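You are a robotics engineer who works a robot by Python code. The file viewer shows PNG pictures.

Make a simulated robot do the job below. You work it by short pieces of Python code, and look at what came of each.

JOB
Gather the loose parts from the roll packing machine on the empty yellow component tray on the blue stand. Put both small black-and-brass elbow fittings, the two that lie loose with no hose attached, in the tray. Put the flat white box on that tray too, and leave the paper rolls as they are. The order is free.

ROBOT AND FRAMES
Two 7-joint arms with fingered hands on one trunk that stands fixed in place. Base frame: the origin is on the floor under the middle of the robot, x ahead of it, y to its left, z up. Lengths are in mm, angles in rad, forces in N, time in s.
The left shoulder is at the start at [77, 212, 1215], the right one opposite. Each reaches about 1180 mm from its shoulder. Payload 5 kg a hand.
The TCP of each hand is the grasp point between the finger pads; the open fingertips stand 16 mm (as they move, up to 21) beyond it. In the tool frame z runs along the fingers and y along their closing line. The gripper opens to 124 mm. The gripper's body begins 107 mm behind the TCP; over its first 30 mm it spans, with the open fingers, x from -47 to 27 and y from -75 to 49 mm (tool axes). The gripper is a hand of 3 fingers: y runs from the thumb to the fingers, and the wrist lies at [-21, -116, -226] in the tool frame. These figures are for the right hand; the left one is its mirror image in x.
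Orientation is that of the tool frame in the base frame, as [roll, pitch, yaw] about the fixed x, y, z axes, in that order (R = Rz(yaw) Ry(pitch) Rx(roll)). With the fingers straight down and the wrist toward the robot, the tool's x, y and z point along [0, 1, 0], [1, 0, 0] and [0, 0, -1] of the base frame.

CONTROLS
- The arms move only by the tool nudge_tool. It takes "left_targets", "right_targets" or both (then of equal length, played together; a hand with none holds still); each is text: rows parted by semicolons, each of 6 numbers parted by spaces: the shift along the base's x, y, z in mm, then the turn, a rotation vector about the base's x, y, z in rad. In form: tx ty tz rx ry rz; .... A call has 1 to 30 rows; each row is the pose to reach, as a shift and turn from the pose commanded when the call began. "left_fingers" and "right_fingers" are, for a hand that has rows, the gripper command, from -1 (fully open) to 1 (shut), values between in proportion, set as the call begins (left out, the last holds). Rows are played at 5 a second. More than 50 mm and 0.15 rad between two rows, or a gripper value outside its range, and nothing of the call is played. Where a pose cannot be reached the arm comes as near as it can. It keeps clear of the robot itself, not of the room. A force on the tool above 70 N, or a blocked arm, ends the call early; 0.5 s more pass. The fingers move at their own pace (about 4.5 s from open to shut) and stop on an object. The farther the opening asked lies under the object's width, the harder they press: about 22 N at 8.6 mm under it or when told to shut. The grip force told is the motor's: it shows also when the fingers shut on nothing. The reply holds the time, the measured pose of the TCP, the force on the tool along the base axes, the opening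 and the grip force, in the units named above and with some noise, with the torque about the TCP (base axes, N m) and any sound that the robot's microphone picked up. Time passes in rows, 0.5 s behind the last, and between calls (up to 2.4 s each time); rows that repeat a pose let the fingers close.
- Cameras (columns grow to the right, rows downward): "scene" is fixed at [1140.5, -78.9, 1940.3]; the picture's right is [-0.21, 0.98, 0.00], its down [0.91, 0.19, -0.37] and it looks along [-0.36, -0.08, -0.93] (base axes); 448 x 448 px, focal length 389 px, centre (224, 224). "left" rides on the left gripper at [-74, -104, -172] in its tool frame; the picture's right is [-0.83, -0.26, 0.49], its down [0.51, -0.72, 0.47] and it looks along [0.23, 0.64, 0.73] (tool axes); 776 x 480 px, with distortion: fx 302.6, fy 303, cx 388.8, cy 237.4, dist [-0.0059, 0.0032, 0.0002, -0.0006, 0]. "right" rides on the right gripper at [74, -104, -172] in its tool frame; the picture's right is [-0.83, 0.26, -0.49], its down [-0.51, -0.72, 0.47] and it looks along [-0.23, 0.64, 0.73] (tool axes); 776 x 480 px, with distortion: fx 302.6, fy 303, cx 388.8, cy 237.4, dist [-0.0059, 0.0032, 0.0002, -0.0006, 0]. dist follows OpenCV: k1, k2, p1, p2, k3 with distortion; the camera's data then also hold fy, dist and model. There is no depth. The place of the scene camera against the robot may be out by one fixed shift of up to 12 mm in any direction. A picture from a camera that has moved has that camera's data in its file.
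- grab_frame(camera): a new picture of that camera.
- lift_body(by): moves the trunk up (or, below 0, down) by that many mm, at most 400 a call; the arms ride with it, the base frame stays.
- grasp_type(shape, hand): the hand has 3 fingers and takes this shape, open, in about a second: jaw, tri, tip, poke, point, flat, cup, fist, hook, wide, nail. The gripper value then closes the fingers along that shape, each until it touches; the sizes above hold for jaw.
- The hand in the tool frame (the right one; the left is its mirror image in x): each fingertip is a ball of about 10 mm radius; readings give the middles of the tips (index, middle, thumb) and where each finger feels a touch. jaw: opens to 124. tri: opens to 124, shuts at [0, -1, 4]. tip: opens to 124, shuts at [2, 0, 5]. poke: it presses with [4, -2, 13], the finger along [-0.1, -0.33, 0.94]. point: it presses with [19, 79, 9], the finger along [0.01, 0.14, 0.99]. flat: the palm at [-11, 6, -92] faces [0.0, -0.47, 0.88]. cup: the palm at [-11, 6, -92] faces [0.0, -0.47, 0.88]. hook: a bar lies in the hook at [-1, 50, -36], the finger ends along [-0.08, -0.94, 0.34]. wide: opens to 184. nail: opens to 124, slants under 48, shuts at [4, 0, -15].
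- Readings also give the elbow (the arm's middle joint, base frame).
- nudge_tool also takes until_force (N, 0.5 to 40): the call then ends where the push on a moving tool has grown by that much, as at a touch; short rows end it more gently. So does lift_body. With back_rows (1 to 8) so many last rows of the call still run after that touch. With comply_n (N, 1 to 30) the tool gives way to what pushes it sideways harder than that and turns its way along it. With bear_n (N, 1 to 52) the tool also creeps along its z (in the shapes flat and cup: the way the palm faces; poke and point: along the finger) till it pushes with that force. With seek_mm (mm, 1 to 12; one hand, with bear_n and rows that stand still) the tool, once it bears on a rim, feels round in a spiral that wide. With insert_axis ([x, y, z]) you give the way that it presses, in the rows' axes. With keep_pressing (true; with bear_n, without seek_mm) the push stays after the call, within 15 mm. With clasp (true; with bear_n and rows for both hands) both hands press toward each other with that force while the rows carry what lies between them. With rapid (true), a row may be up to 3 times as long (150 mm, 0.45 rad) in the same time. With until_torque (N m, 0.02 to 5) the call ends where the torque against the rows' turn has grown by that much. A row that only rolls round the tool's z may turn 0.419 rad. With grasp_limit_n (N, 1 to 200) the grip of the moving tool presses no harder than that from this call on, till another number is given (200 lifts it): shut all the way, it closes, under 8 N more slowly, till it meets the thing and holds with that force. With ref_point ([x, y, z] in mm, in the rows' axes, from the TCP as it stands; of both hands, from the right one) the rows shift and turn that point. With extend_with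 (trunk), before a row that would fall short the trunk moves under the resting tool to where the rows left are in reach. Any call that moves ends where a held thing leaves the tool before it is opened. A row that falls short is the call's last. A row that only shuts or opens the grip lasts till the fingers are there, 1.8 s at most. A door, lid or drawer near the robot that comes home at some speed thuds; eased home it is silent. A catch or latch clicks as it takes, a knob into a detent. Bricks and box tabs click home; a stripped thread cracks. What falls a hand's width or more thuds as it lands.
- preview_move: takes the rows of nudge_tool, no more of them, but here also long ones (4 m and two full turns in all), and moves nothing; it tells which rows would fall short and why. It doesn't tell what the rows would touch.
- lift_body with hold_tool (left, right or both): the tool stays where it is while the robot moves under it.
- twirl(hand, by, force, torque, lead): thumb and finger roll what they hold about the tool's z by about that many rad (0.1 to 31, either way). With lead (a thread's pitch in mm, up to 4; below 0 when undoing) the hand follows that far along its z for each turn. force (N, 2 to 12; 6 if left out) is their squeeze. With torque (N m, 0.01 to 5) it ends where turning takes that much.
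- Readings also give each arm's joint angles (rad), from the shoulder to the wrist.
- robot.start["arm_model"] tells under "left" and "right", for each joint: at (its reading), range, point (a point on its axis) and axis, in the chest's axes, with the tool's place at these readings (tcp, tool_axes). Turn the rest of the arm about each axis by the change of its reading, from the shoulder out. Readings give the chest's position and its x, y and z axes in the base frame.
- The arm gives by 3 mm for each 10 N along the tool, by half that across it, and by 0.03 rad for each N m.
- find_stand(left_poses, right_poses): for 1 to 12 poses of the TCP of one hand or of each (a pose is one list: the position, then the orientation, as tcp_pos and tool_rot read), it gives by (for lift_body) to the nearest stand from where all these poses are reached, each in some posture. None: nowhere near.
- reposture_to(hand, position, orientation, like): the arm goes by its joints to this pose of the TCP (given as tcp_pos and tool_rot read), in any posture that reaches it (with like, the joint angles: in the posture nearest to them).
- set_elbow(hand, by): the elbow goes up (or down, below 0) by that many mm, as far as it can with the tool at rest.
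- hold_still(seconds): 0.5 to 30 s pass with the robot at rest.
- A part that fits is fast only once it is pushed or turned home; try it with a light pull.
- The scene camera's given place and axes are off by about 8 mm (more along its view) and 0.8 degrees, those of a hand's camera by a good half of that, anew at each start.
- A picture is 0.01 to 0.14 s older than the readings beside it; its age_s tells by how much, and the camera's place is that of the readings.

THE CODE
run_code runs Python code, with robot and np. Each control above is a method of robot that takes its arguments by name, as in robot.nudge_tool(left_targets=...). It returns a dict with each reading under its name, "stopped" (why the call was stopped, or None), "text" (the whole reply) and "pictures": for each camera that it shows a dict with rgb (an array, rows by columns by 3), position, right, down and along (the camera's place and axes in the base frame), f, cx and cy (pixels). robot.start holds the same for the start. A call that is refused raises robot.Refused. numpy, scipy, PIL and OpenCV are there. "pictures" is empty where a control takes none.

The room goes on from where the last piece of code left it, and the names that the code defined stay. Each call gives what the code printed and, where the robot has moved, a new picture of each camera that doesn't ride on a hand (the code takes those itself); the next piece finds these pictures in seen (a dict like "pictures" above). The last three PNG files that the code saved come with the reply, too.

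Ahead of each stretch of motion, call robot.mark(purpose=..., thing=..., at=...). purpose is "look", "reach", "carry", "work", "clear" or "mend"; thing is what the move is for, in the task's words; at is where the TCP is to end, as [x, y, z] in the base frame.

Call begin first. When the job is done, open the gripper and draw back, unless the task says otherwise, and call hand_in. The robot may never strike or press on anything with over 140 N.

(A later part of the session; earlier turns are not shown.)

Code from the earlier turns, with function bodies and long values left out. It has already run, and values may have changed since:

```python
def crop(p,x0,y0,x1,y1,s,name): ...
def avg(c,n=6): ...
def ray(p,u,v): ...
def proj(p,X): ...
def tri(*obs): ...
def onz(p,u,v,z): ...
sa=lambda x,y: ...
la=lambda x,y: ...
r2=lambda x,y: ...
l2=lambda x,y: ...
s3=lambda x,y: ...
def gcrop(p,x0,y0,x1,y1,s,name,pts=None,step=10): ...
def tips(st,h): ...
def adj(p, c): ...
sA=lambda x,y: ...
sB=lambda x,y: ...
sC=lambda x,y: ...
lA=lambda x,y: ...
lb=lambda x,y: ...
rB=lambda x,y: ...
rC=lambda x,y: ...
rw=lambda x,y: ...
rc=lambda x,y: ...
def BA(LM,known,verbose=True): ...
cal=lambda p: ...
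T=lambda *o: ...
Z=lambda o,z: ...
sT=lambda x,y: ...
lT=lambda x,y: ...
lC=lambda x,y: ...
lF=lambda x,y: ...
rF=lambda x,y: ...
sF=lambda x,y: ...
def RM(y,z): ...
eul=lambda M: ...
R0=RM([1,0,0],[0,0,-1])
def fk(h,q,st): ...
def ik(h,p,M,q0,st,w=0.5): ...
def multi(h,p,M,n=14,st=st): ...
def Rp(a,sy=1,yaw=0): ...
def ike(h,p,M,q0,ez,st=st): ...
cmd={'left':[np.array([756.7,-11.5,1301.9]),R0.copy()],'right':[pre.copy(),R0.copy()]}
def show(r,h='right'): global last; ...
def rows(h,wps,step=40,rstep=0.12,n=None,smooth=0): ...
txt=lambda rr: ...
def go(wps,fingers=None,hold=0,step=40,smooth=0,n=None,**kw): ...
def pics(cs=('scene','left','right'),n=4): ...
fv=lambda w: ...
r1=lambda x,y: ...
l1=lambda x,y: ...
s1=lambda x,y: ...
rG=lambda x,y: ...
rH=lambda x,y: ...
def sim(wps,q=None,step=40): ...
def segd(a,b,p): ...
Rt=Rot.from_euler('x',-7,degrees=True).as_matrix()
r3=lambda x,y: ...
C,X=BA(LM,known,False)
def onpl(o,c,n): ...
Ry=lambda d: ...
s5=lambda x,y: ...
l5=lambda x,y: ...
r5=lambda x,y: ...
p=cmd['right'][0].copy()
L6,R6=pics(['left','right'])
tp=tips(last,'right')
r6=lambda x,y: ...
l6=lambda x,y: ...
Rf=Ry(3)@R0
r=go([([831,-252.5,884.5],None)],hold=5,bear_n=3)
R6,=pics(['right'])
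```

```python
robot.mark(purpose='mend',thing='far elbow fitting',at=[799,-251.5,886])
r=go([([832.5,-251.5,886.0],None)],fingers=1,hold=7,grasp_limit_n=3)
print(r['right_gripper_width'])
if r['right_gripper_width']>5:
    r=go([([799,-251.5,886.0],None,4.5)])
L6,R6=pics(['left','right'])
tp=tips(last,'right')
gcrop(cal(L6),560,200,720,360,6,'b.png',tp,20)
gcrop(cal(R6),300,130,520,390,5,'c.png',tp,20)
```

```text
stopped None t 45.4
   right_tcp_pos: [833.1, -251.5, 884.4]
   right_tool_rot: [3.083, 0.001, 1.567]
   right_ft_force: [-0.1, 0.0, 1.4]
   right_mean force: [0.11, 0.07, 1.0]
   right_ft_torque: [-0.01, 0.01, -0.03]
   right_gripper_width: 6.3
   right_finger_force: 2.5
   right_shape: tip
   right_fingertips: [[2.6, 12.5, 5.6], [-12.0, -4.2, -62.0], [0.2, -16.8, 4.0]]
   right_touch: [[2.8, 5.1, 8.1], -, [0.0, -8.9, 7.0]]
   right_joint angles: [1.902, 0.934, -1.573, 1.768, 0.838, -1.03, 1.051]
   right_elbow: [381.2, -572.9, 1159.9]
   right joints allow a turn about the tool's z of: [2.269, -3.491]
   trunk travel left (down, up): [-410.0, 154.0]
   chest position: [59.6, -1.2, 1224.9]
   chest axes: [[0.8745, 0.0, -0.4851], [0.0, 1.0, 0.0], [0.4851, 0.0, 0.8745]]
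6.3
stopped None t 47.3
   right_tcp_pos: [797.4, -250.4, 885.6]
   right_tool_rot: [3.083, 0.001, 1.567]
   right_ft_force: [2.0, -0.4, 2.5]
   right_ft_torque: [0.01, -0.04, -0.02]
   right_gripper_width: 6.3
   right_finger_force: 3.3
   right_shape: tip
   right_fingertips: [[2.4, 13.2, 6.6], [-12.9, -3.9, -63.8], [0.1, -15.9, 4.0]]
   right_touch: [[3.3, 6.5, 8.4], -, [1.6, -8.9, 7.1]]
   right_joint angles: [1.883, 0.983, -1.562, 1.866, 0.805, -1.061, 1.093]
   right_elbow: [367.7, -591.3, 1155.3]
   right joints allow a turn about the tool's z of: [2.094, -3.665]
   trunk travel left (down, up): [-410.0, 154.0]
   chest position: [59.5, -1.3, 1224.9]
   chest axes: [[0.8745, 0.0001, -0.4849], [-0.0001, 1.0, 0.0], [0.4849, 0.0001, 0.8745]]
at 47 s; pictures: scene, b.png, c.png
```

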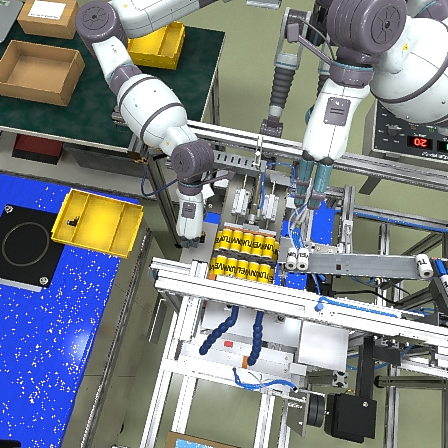

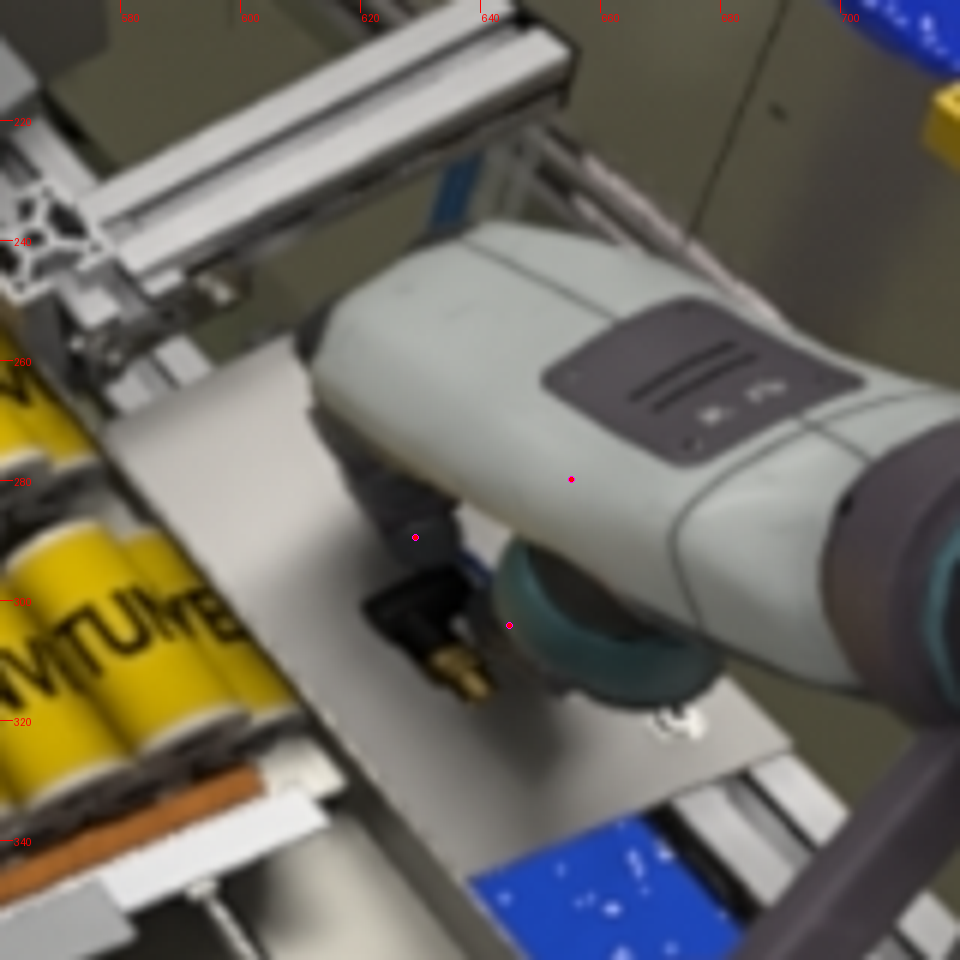

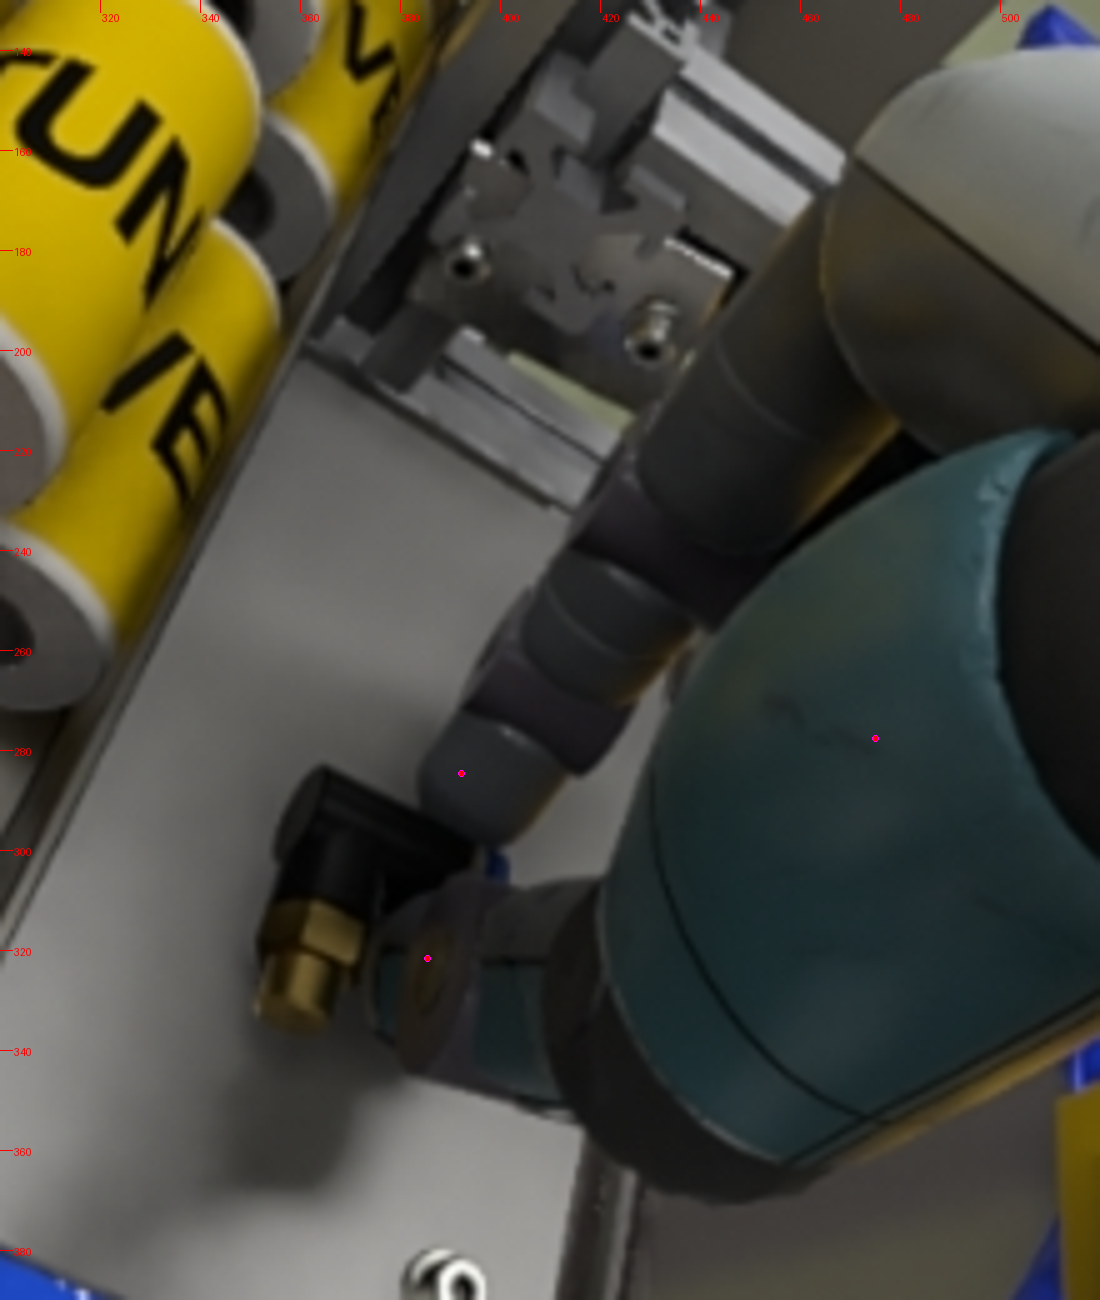

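```python
robot.mark(purpose='mend',thing='far elbow fitting',at=[798,-253,863])
r=go([([798,-252,887.5],None,0.7),([797,-254,899],R0,4)],fingers=fv(40))
r=robot.grasp_type(shape='nail',hand='right');show(r)
r=go([([797.5,-254,893],None,0.45),([797.5,-254,886],None,1.8)],fingers=fv(23))
L6,R6=pics(['left','right'])
tp=tips(last,'right')
gcrop(cal(L6),560,200,720,360,6,'b.png',tp,20)
gcrop(cal(R6),300,130,520,390,5,'c.png',tp,20)
```

```text
stopped None t 50.7
   right_tcp_pos: [797.2, -253.5, 898.9]
   right_tool_rot: [-3.141, -0.001, 1.567]
   right_ft_force: [-0.1, 0.8, 0.5]
   right_ft_torque: [0.03, -0.01, -0.02]
   right_gripper_width: 40.6
   right_finger_force: 0.2
   right_shape: tip
   right_fingertips: [[0.8, 29.9, 5.2], [-12.6, -4.8, -57.6], [-0.2, -31.0, 4.1]]
   right_joint angles: [1.927, 0.976, -1.567, 1.843, 0.909, -1.093, 1.038]
   right_elbow: [368.4, -587.1, 1167.7]
   right joints allow a turn about the tool's z of: [2.269, -3.665]
   trunk travel left (down, up): [-410.0, 154.0]
   chest position: [59.8, -1.3, 1224.8]
   chest axes: [[0.8743, 0.0, -0.4853], [0.0, 1.0, 0.0], [0.4853, 0.0, 0.8743]]
stopped None t 51.6
   right_tcp_pos: [796.9, -253.6, 898.5]
   right_tool_rot: [-3.141, -0.001, 1.567]
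   right_ft_force: [-0.4, 0.0, -0.9]
   right_ft_torque: [-0.02, -0.01, 0.01]
   right_gripper_width: 111.2
   right_finger_force: 0.1
   right_shape: nail
   right_fingertips: [[0.6, 68.9, 4.1], [-12.6, -4.8, -57.6], [-0.6, -69.6, 3.2]]
   right_joint angles: [1.925, 0.976, -1.567, 1.843, 0.909, -1.093, 1.038]
   right_elbow: [368.4, -587.1, 1167.7]
   trunk travel left (down, up): [-410.0, 154.0]
   chest position: [59.8, -1.3, 1224.8]
   chest axes: [[0.8744, 0.0, -0.4853], [0.0, 1.0, 0.0], [0.4853, 0.0, 0.8744]]
stopped None t 57.4
   right_tcp_pos: [797.0, -253.3, 884.7]
   right_tool_rot: [-3.139, -0.001, 1.565]
   right_ft_force: [0.3, 0.2, 0.0]
   right_ft_torque: [-0.03, -0.02, 0.02]
   right_gripper_width: 22.4
   right_finger_force: 0.0
   right_shape: nail
   right_fingertips: [[4.7, 20.9, -14.0], [-12.6, -4.8, -57.6], [2.6, -23.1, -15.3]]
   right_joint angles: [1.906, 0.972, -1.569, 1.836, 0.89, -1.079, 1.044]
   right_elbow: [370.5, -587.1, 1165.0]
   right joints allow a turn about the tool's z of: [2.269, -3.665]
   trunk travel left (down, up): [-410.0, 154.0]
   chest position: [59.9, -1.3, 1224.8]
   chest axes: [[0.8743, 0.0, -0.4853], [0.0, 1.0, 0.0], [0.4853, 0.0, 0.8743]]
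at 57 s; pictures: scene, b.png, c.png
```

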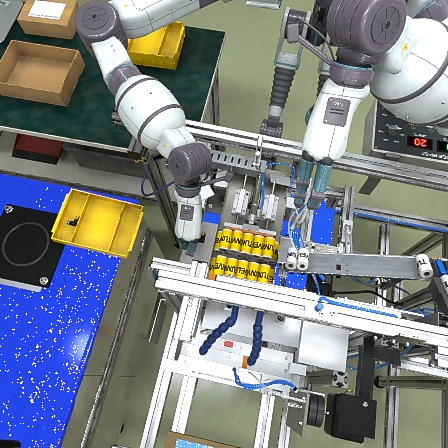

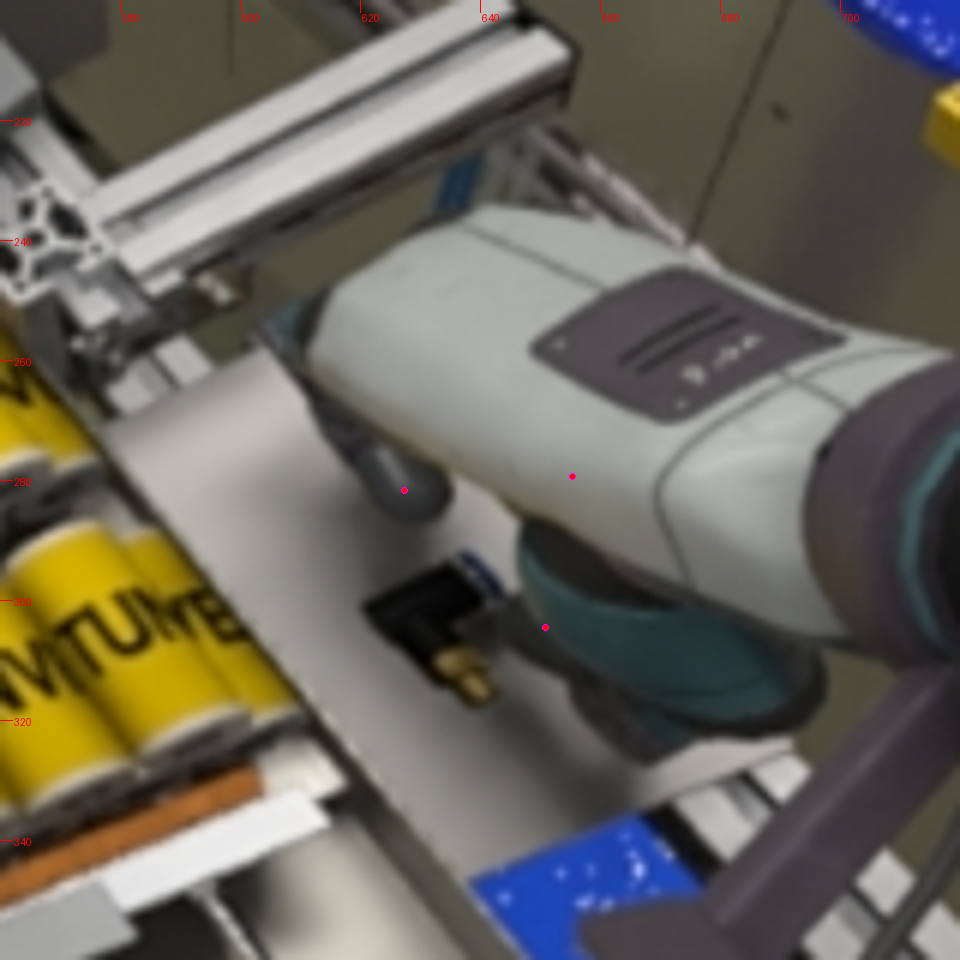

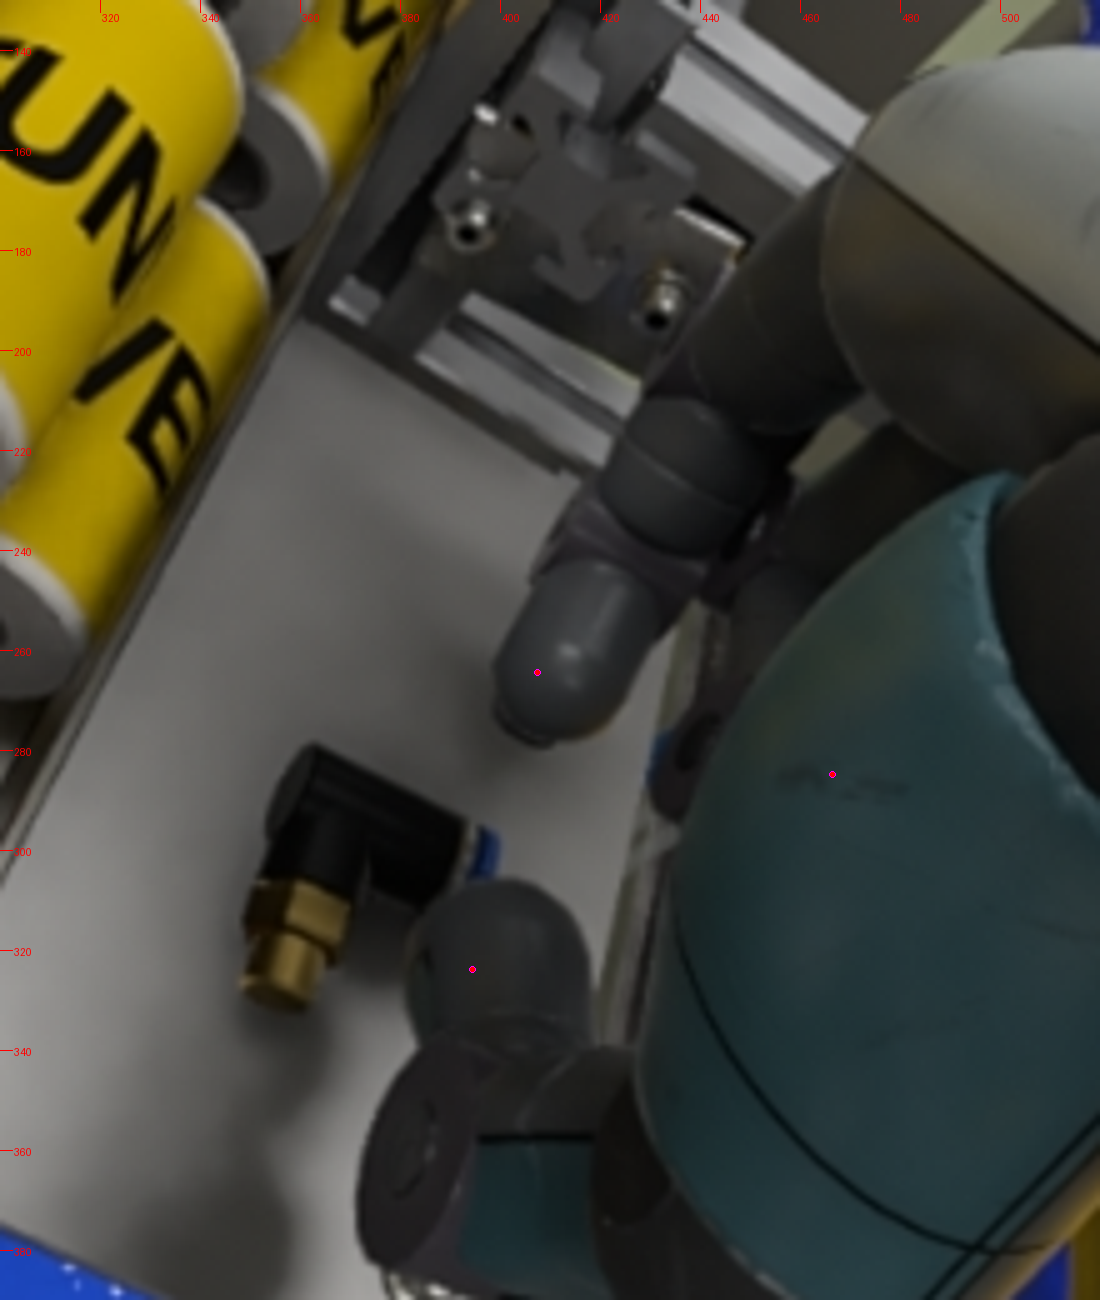

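```python
pts_=[Z(o,876) for o in [r6(313,743),r6(470,820),r6(370,885),r6(420,908),r6(277,990)]];print(pts_)
xc=(pts_[1][0]+pts_[3][0])/2-0.7; yl=pts_[4][1]
print(xc,yl)
tx,ty=xc+1,yl-17.5
assert abs(tx-797)<5 and abs(ty+254)<4
r=go([([tx,ty,870],None,5),([tx,ty,865.5],None,2.5)])
r=go([([tx,ty,865],None)],hold=2,bear_n=3)
p=cmd['right'][0].copy()
r=go([(p,None)],fingers=1,hold=4,grasp_limit_n=5,bear_n=3)
p=cmd['right'][0].copy()
if 6<r['right_gripper_width']<20:
    robot.mark(purpose='carry',thing='far elbow fitting',at=[768,-654,826])
    r=go([(p+[0,0,32],None,8)])
L6,R6=pics(['left','right'])
tp=tips(last,'right')
gcrop(cal(L6),560,200,720,360,6,'b.png',tp,20)
gcrop(cal(R6),300,130,520,390,5,'c.png',tp,20)
```

```text
[array([ 804.9, -228.9,  876. ]), array([ 806.4, -254.7,  876. ]), array([ 789.9, -243.5,  876. ]), array([ 790.4, -251.4,  876. ]), array([ 771. , -236.3,  876. ])]
797.6999999999999 -236.3
stopped None t 59.0
   right_tcp_pos: [797.5, -253.0, 863.7]
   right_tool_rot: [-3.139, -0.001, 1.567]
   right_ft_force: [-0.7, 0.6, -0.8]
   right_ft_torque: [0.03, 0.0, 0.0]
   right_gripper_width: 22.4
   right_finger_force: 0.1
   right_shape: nail
   right_fingertips: [[4.7, 20.9, -14.0], [-12.6, -4.8, -57.6], [2.6, -23.1, -15.3]]
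   right_joint angles: [1.874, 0.965, -1.571, 1.82, 0.862, -1.058, 1.054]
   right_elbow: [371.3, -582.5, 1153.4]
   right joints allow a turn about the tool's z of: [2.269, -3.491]
   trunk travel left (down, up): [-410.0, 154.0]
   chest position: [59.8, -1.3, 1224.8]
   chest axes: [[0.8744, 0.0, -0.4853], [0.0, 1.0, 0.0], [0.4853, 0.0, 0.8744]]
stopped None t 59.8
   right_tcp_pos: [797.3, -253.7, 861.6]
   right_tool_rot: [3.14, -0.003, 1.565]
   right_ft_force: [0.3, -0.7, 2.5]
   right_mean force: [0.35, -0.26, 1.54]
   right_ft_torque: [0.08, 0.0, 0.0]
   right_gripper_width: 22.9
   right_finger_force: 0.0
   right_shape: nail
   right_fingertips: [[4.4, 21.1, -14.8], [-12.6, -4.8, -57.6], [2.6, -23.1, -15.3]]
   right_touch: [[10.2, 15.0, -5.0], -, -]
   right_joint angles: [1.869, 0.965, -1.571, 1.819, 0.857, -1.054, 1.058]
   right_elbow: [370.2, -582.6, 1150.6]
   right joints allow a turn about the tool's z of: [2.269, -3.491]
   trunk travel left (down, up): [-410.0, 154.0]
   chest position: [59.5, -1.2, 1224.8]
   chest axes: [[0.8745, 0.0, -0.485], [0.0, 1.0, -0.0001], [0.485, 0.0, 0.8745]]
stopped None t 61.6
   right_tcp_pos: [797.9, -253.2, 861.5]
   right_tool_rot: [-3.141, -0.003, 1.565]
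   right_ft_force: [1.1, -0.7, 2.1]
   right_mean force: [0.37, -0.16, 2.87]
   right_ft_torque: [0.01, -0.02, 0.0]
   right_gripper_width: 10.7
   right_finger_force: 5.2
   right_shape: nail
   right_fingertips: [[5.3, 14.2, -14.5], [-13.3, -4.3, -68.0], [3.8, -17.4, -17.1]]
   right_touch: [[7.1, 7.1, -11.4], -, [3.3, -9.1, -15.3]]
   right_joint angles: [1.869, 0.965, -1.571, 1.819, 0.857, -1.052, 1.056]
   right_elbow: [374.4, -585.2, 1150.7]
   right joints allow a turn about the tool's z of: [2.269, -3.491]
   trunk travel left (down, up): [-410.0, 154.0]
   chest position: [59.4, -1.3, 1224.8]
   chest axes: [[0.8745, 0.0, -0.485], [0.0, 1.0, 0.0], [0.485, 0.0, 0.8745]]
stopped None t 62.8
   right_tcp_pos: [797.9, -252.6, 893.4]
   right_tool_rot: [-3.141, -0.001, 1.567]
   right_ft_force: [0.2, 0.2, -0.1]
   right_ft_torque: [0.01, -0.02, -0.01]
   right_gripper_width: 10.3
   right_finger_force: 5.0
   right_shape: nail
   right_fingertips: [[6.3, 12.2, -15.0], [-13.5, -3.1, -68.8], [3.8, -17.4, -17.1]]
   right_touch: [[5.6, 5.6, -14.1], -, [3.5, -8.9, -14.2]]
   right_joint angles: [1.897, 0.972, -1.543, 1.838, 0.897, -1.094, 1.031]
   right_elbow: [372.7, -587.4, 1162.5]
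   right joints allow a turn about the tool's z of: [2.269, -3.665]
   trunk travel left (down, up): [-410.0, 154.0]
   chest position: [59.7, -1.3, 1224.8]
   chest axes: [[0.8744, 0.0, -0.4852], [0.0, 1.0, 0.0], [0.4852, 0.0, 0.8744]]
at 63 s; pictures: scene, b.png, c.png
```

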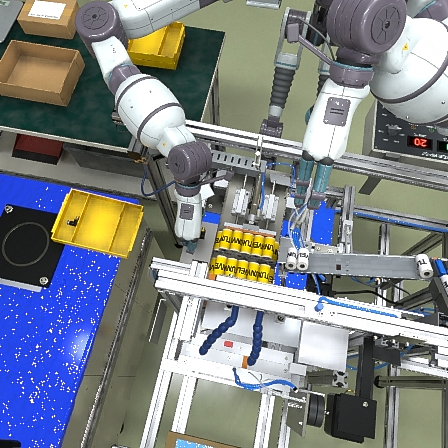

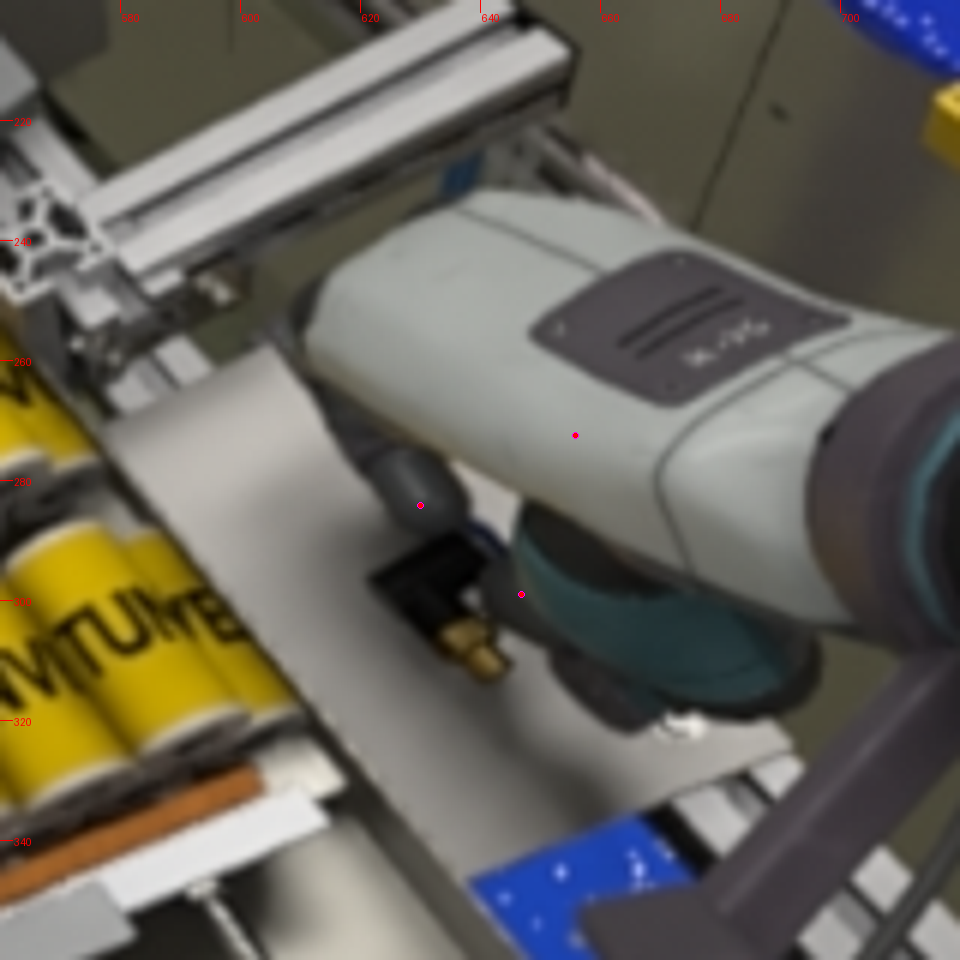

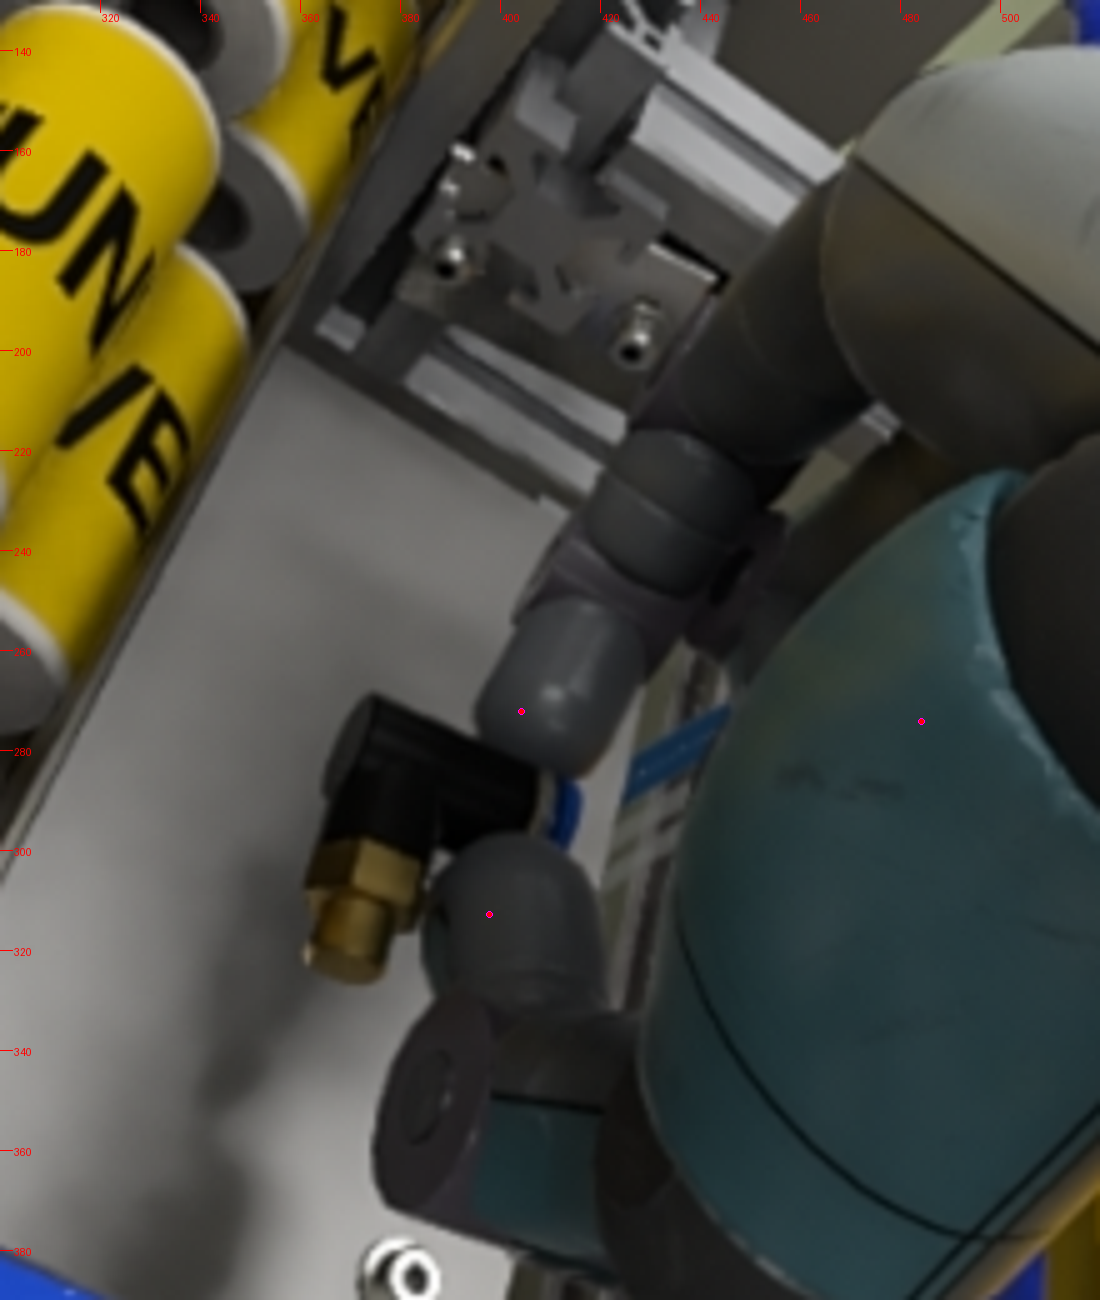

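```python
robot.mark(purpose='carry',thing='far elbow fitting',at=[769,-655,828])
rr,end=rows('right',[([795,-275,938],None,20),([788,-440,958],None,35),([773,-600,940],Rt@R0,35),([769,-648,895],None,22),([769,-651,862],None,12)],smooth=2)
ll,lend=rows('left',[([745,30,1310],None,14),([715,280,1320],None,25),([712,310,1320],None,14)],n=len(rr),smooth=2)
pv=robot.preview_move(left_targets=txt(ll),right_targets=txt(rr))['text'];print(pv)
if pv.startswith('every row'):
    r=robot.nudge_tool(left_targets=txt(ll),right_targets=txt(rr));show(r);print(r['left_tcp_pos'],r['left_elbow'])
    cmd['right']=end;cmd['left']=lend
    S7,L7,R7=pics()
    gcrop(cal(L7),0,0,776,480,2,'a.png',None,20)
    gcrop(cal(L7),430,70,600,240,7,'b.png',None,20)
    gcrop(cal(R7),280,150,600,480,3,'c.png',tips(last,'right'),20)
```

```text
every row is in reach
left fingertips at the last pose, as now bent (base frame): [[783.0, 302.0, 1316.0], [783.0, 327.0, 1315.0], [640.0, 311.0, 1318.0]]
right fingertips at the last pose, as now bent (base frame): [[782.0, -644.0, 875.0], [765.0, -656.0, 931.0], [752.0, -646.0, 877.0]]
stopped None t 66.9
   right_tcp_pos: [769.1, -651.7, 860.7]
   right_tool_rot: [3.138, 0.124, 1.566]
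   right_ft_force: [0.4, -0.5, -0.3]
   right_ft_torque: [-0.01, 0.0, -0.02]
   right_gripper_width: 10.3
   right_finger_force: 4.9
   right_shape: nail
   right_fingertips: [[6.3, 12.2, -15.0], [-13.5, -3.1, -68.8], [3.8, -17.4, -17.1]]
   right_touch: [[5.6, 6.3, -13.8], -, [4.0, -8.9, -13.8]]
   right_joint angles: [1.861, 1.332, -1.574, 1.466, 1.265, -0.735, 0.246]
   right_elbow: [222.2, -667.4, 1183.6]
   right joints allow a turn about the tool's z of: [3.142, -1.92]
   trunk travel left (down, up): [-410.0, 154.0]
   chest position: [59.6, -1.3, 1225.4]
   chest axes: [[0.8748, 0.0, -0.4846], [0.0, 1.0, 0.0], [0.4846, 0.0, 0.8748]]
[712.0, 310.4, 1321.4] [354.5, 596.4, 1286.3]
at 67 s; pictures: scene, a.png, b.png, c.png
```

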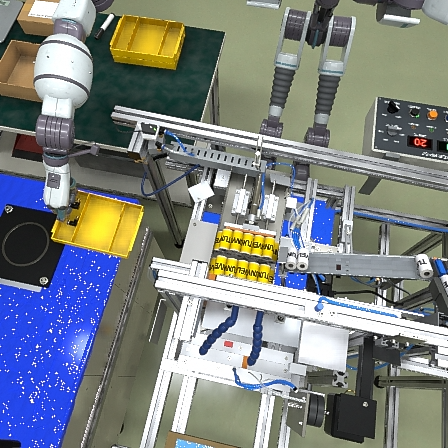

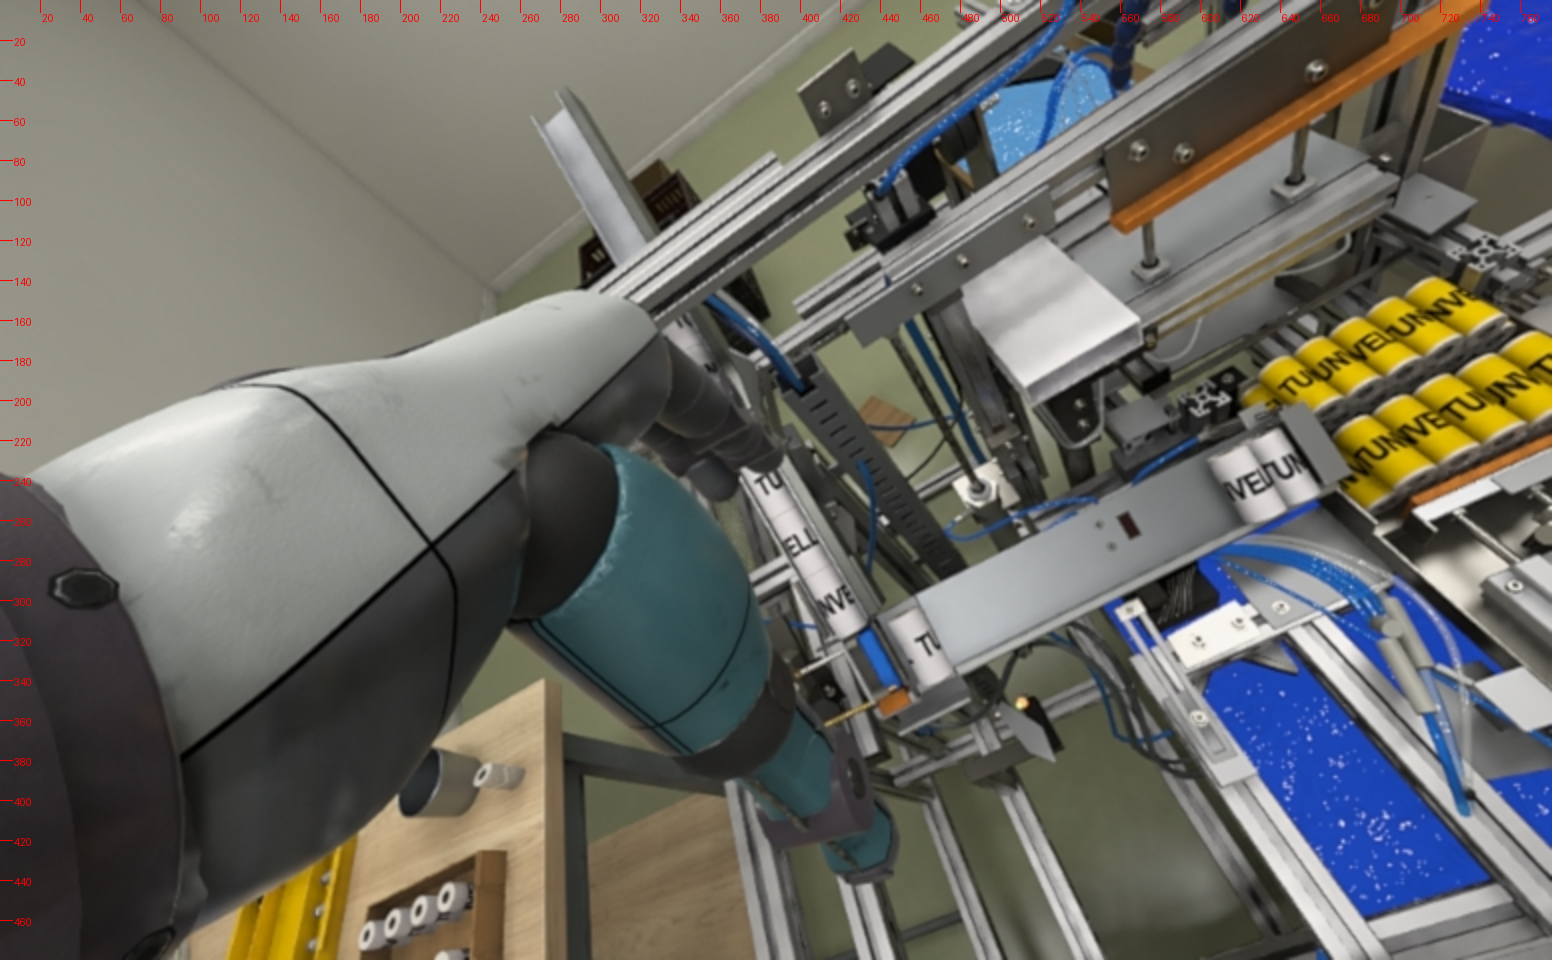

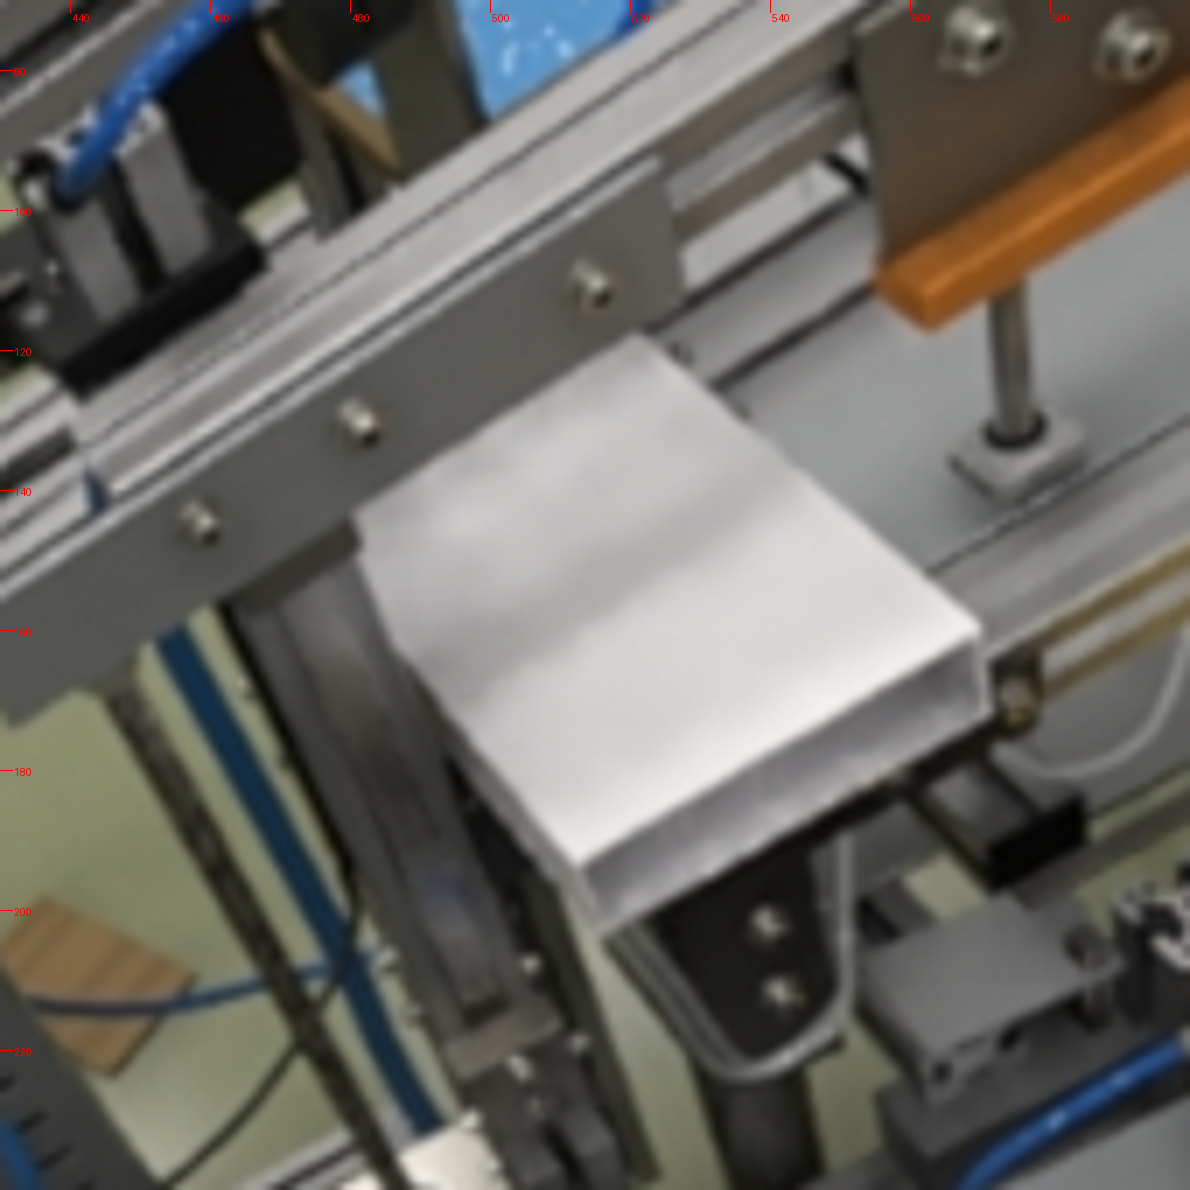

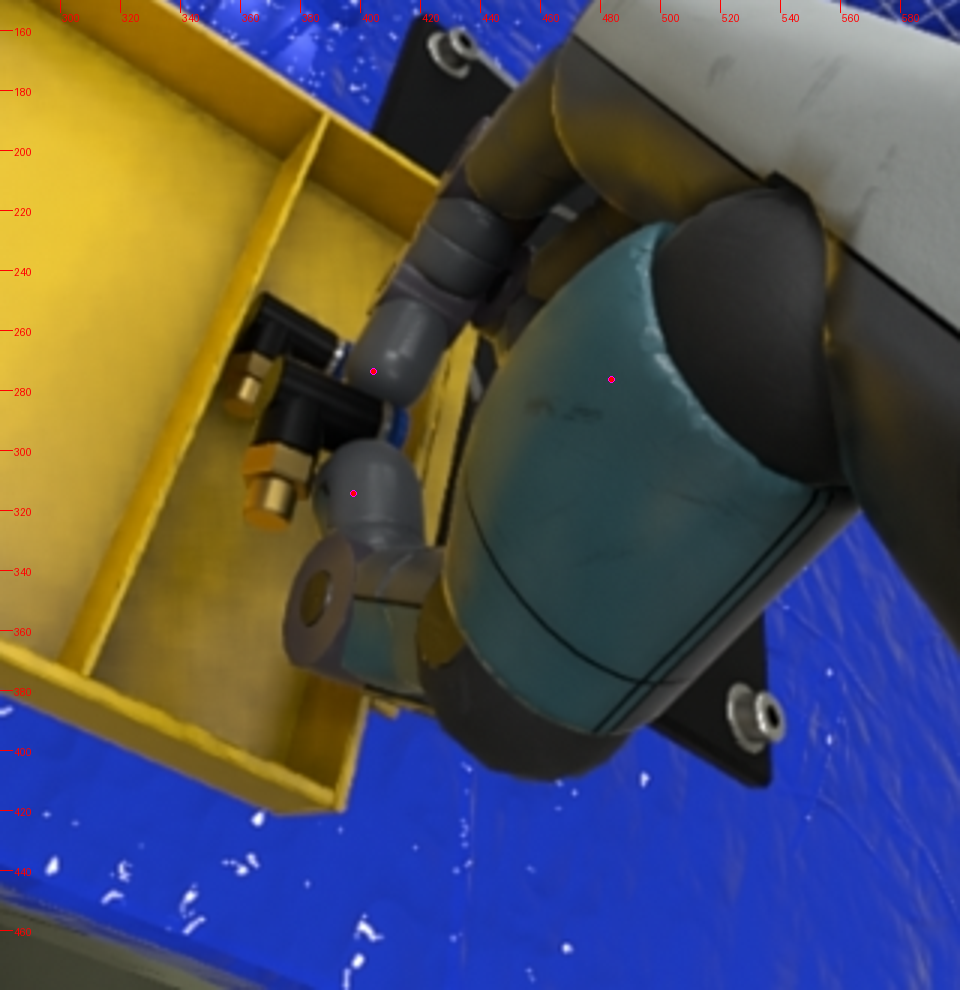

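```python
r=go([([769,-654,838],None,5),([769,-655.5,825],None,2)],until_force=2)
R4,=pics(['right'])
gcrop(cal(R4),280,150,600,450,3.5,'c.png',tips(last,'right'),20)
l7=lambda x,y:(L7,430+x/7,70+y/7); l72=lambda x,y:(L7,x/2,y/2)
print('foot2',T(l7(1015,432),lA(558,950),rB(393,3)),X['foot2'],proj(cal(L7),X['foot2']),l7(1015,432)[1:])
print('prof',proj(cal(L7),X['prof'])*2,'foot1',proj(cal(L7),X['foot1'])*2)
print('near top -y',T(l7(976,628),lC(980,548)),'bottom',T(l7(992,712),lC(1009,579)))
print('orange',T(l7(928,333),lA(403,973)))
for z in [1065,1075,1085]: print(z,[Z(o,z).tolist() for o in [l7(976,628),l7(580,862),l7(640,335),l7(400,645),l7(356,512)]],'|',[Z(o,z).tolist() for o in [sB(185,940),sB(158,1165),sB(415,1222),sB(434,995)]])
gcrop(cal(L7),470,105,590,215,11,'a.png',None,10)
gcrop(cal(S7),280,300,400,400,11,'b.png',None,10)
```

```text
stopped stopped in row 11 (right hand): the force on the tool changed by as much as was asked; the commanded pose now lies on the row's line, as far along as the tool got t 69.6
   right_tcp_pos: [768.8, -655.8, 829.0]
   right_tool_rot: [3.136, 0.124, 1.568]
   right_ft_force: [0.7, 0.4, -0.5]
   right_ft_torque: [0.01, -0.03, -0.02]
   right_gripper_width: 10.2
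   right_finger_force: 4.7
   right_shape: nail
   right_fingertips: [[6.3, 12.2, -15.0], [-13.5, -3.1, -68.8], [3.8, -17.4, -17.1]]
   right_touch: [[5.5, 5.5, -14.4], -, [3.9, -9.2, -14.0]]
   right_joint angles: [1.81, 1.316, -1.578, 1.436, 1.255, -0.681, 0.251]
   right_elbow: [226.0, -665.9, 1173.8]
   right joints allow a turn about the tool's z of: [3.142, -1.745]
   trunk travel left (down, up): [-410.0, 153.0]
   chest position: [59.8, -1.3, 1225.2]
   chest axes: [[0.8746, 0.0, -0.4849], [0.0, 1.0, 0.0], [0.4849, 0.0, 0.8746]]
   stopped in row 11 (right hand): the force on the tool changed by as much as was asked; the commanded pose now lies on the row's line, as far along as the tool got
foot2 (array([ 995.5,    2.9, 1045.4]), [1.7, 1.7, 0.8]) [ 997.06931288    3.47988836 1044.57946312] [573.27444792 131.25308979] (575.0, 131.71428571428572)
prof [1479.68951096  251.82073781] foot1 [1290.0498521   181.35333965]
near top -y (array([ 934. ,   51.3, 1064.9]), [1.4, 1.4]) bottom (array([ 929.5,   51.6, 1038.1]), [0.4, 0.4])
orange (array([ 951.3,   45.2, 1137.1]), [1.3, 1.3])
1065 [[932.2, 51.6, 1065.0], [931.3, 149.1, 1065.0], [1075.1, 51.4, 1065.0], [1023.5, 149.2, 1065.0], [1076.6, 135.8, 1065.0]] | [[995.4, 51.8, 1065.0], [1081.4, 52.5, 1065.0], [1082.1, 150.5, 1065.0], [997.0, 150.2, 1065.0]]
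1075 [[924.6, 55.9, 1075.0], [923.7, 151.1, 1075.0], [1064.1, 55.7, 1075.0], [1013.8, 151.3, 1075.0], [1065.7, 138.2, 1075.0]] | [[997.1, 50.3, 1075.0], [1082.1, 51.0, 1075.0], [1082.8, 147.8, 1075.0], [998.6, 147.5, 1075.0]]
1085 [[917.0, 60.3, 1085.0], [916.1, 153.2, 1085.0], [1053.2, 60.1, 1085.0], [1004.0, 153.4, 1085.0], [1054.7, 140.5, 1085.0]] | [[998.8, 48.7, 1085.0], [1082.8, 49.4, 1085.0], [1083.4, 145.1, 1085.0], [1000.2, 144.9, 1085.0]]
at 70 s; pictures: scene, c.png, a.png, b.png
```

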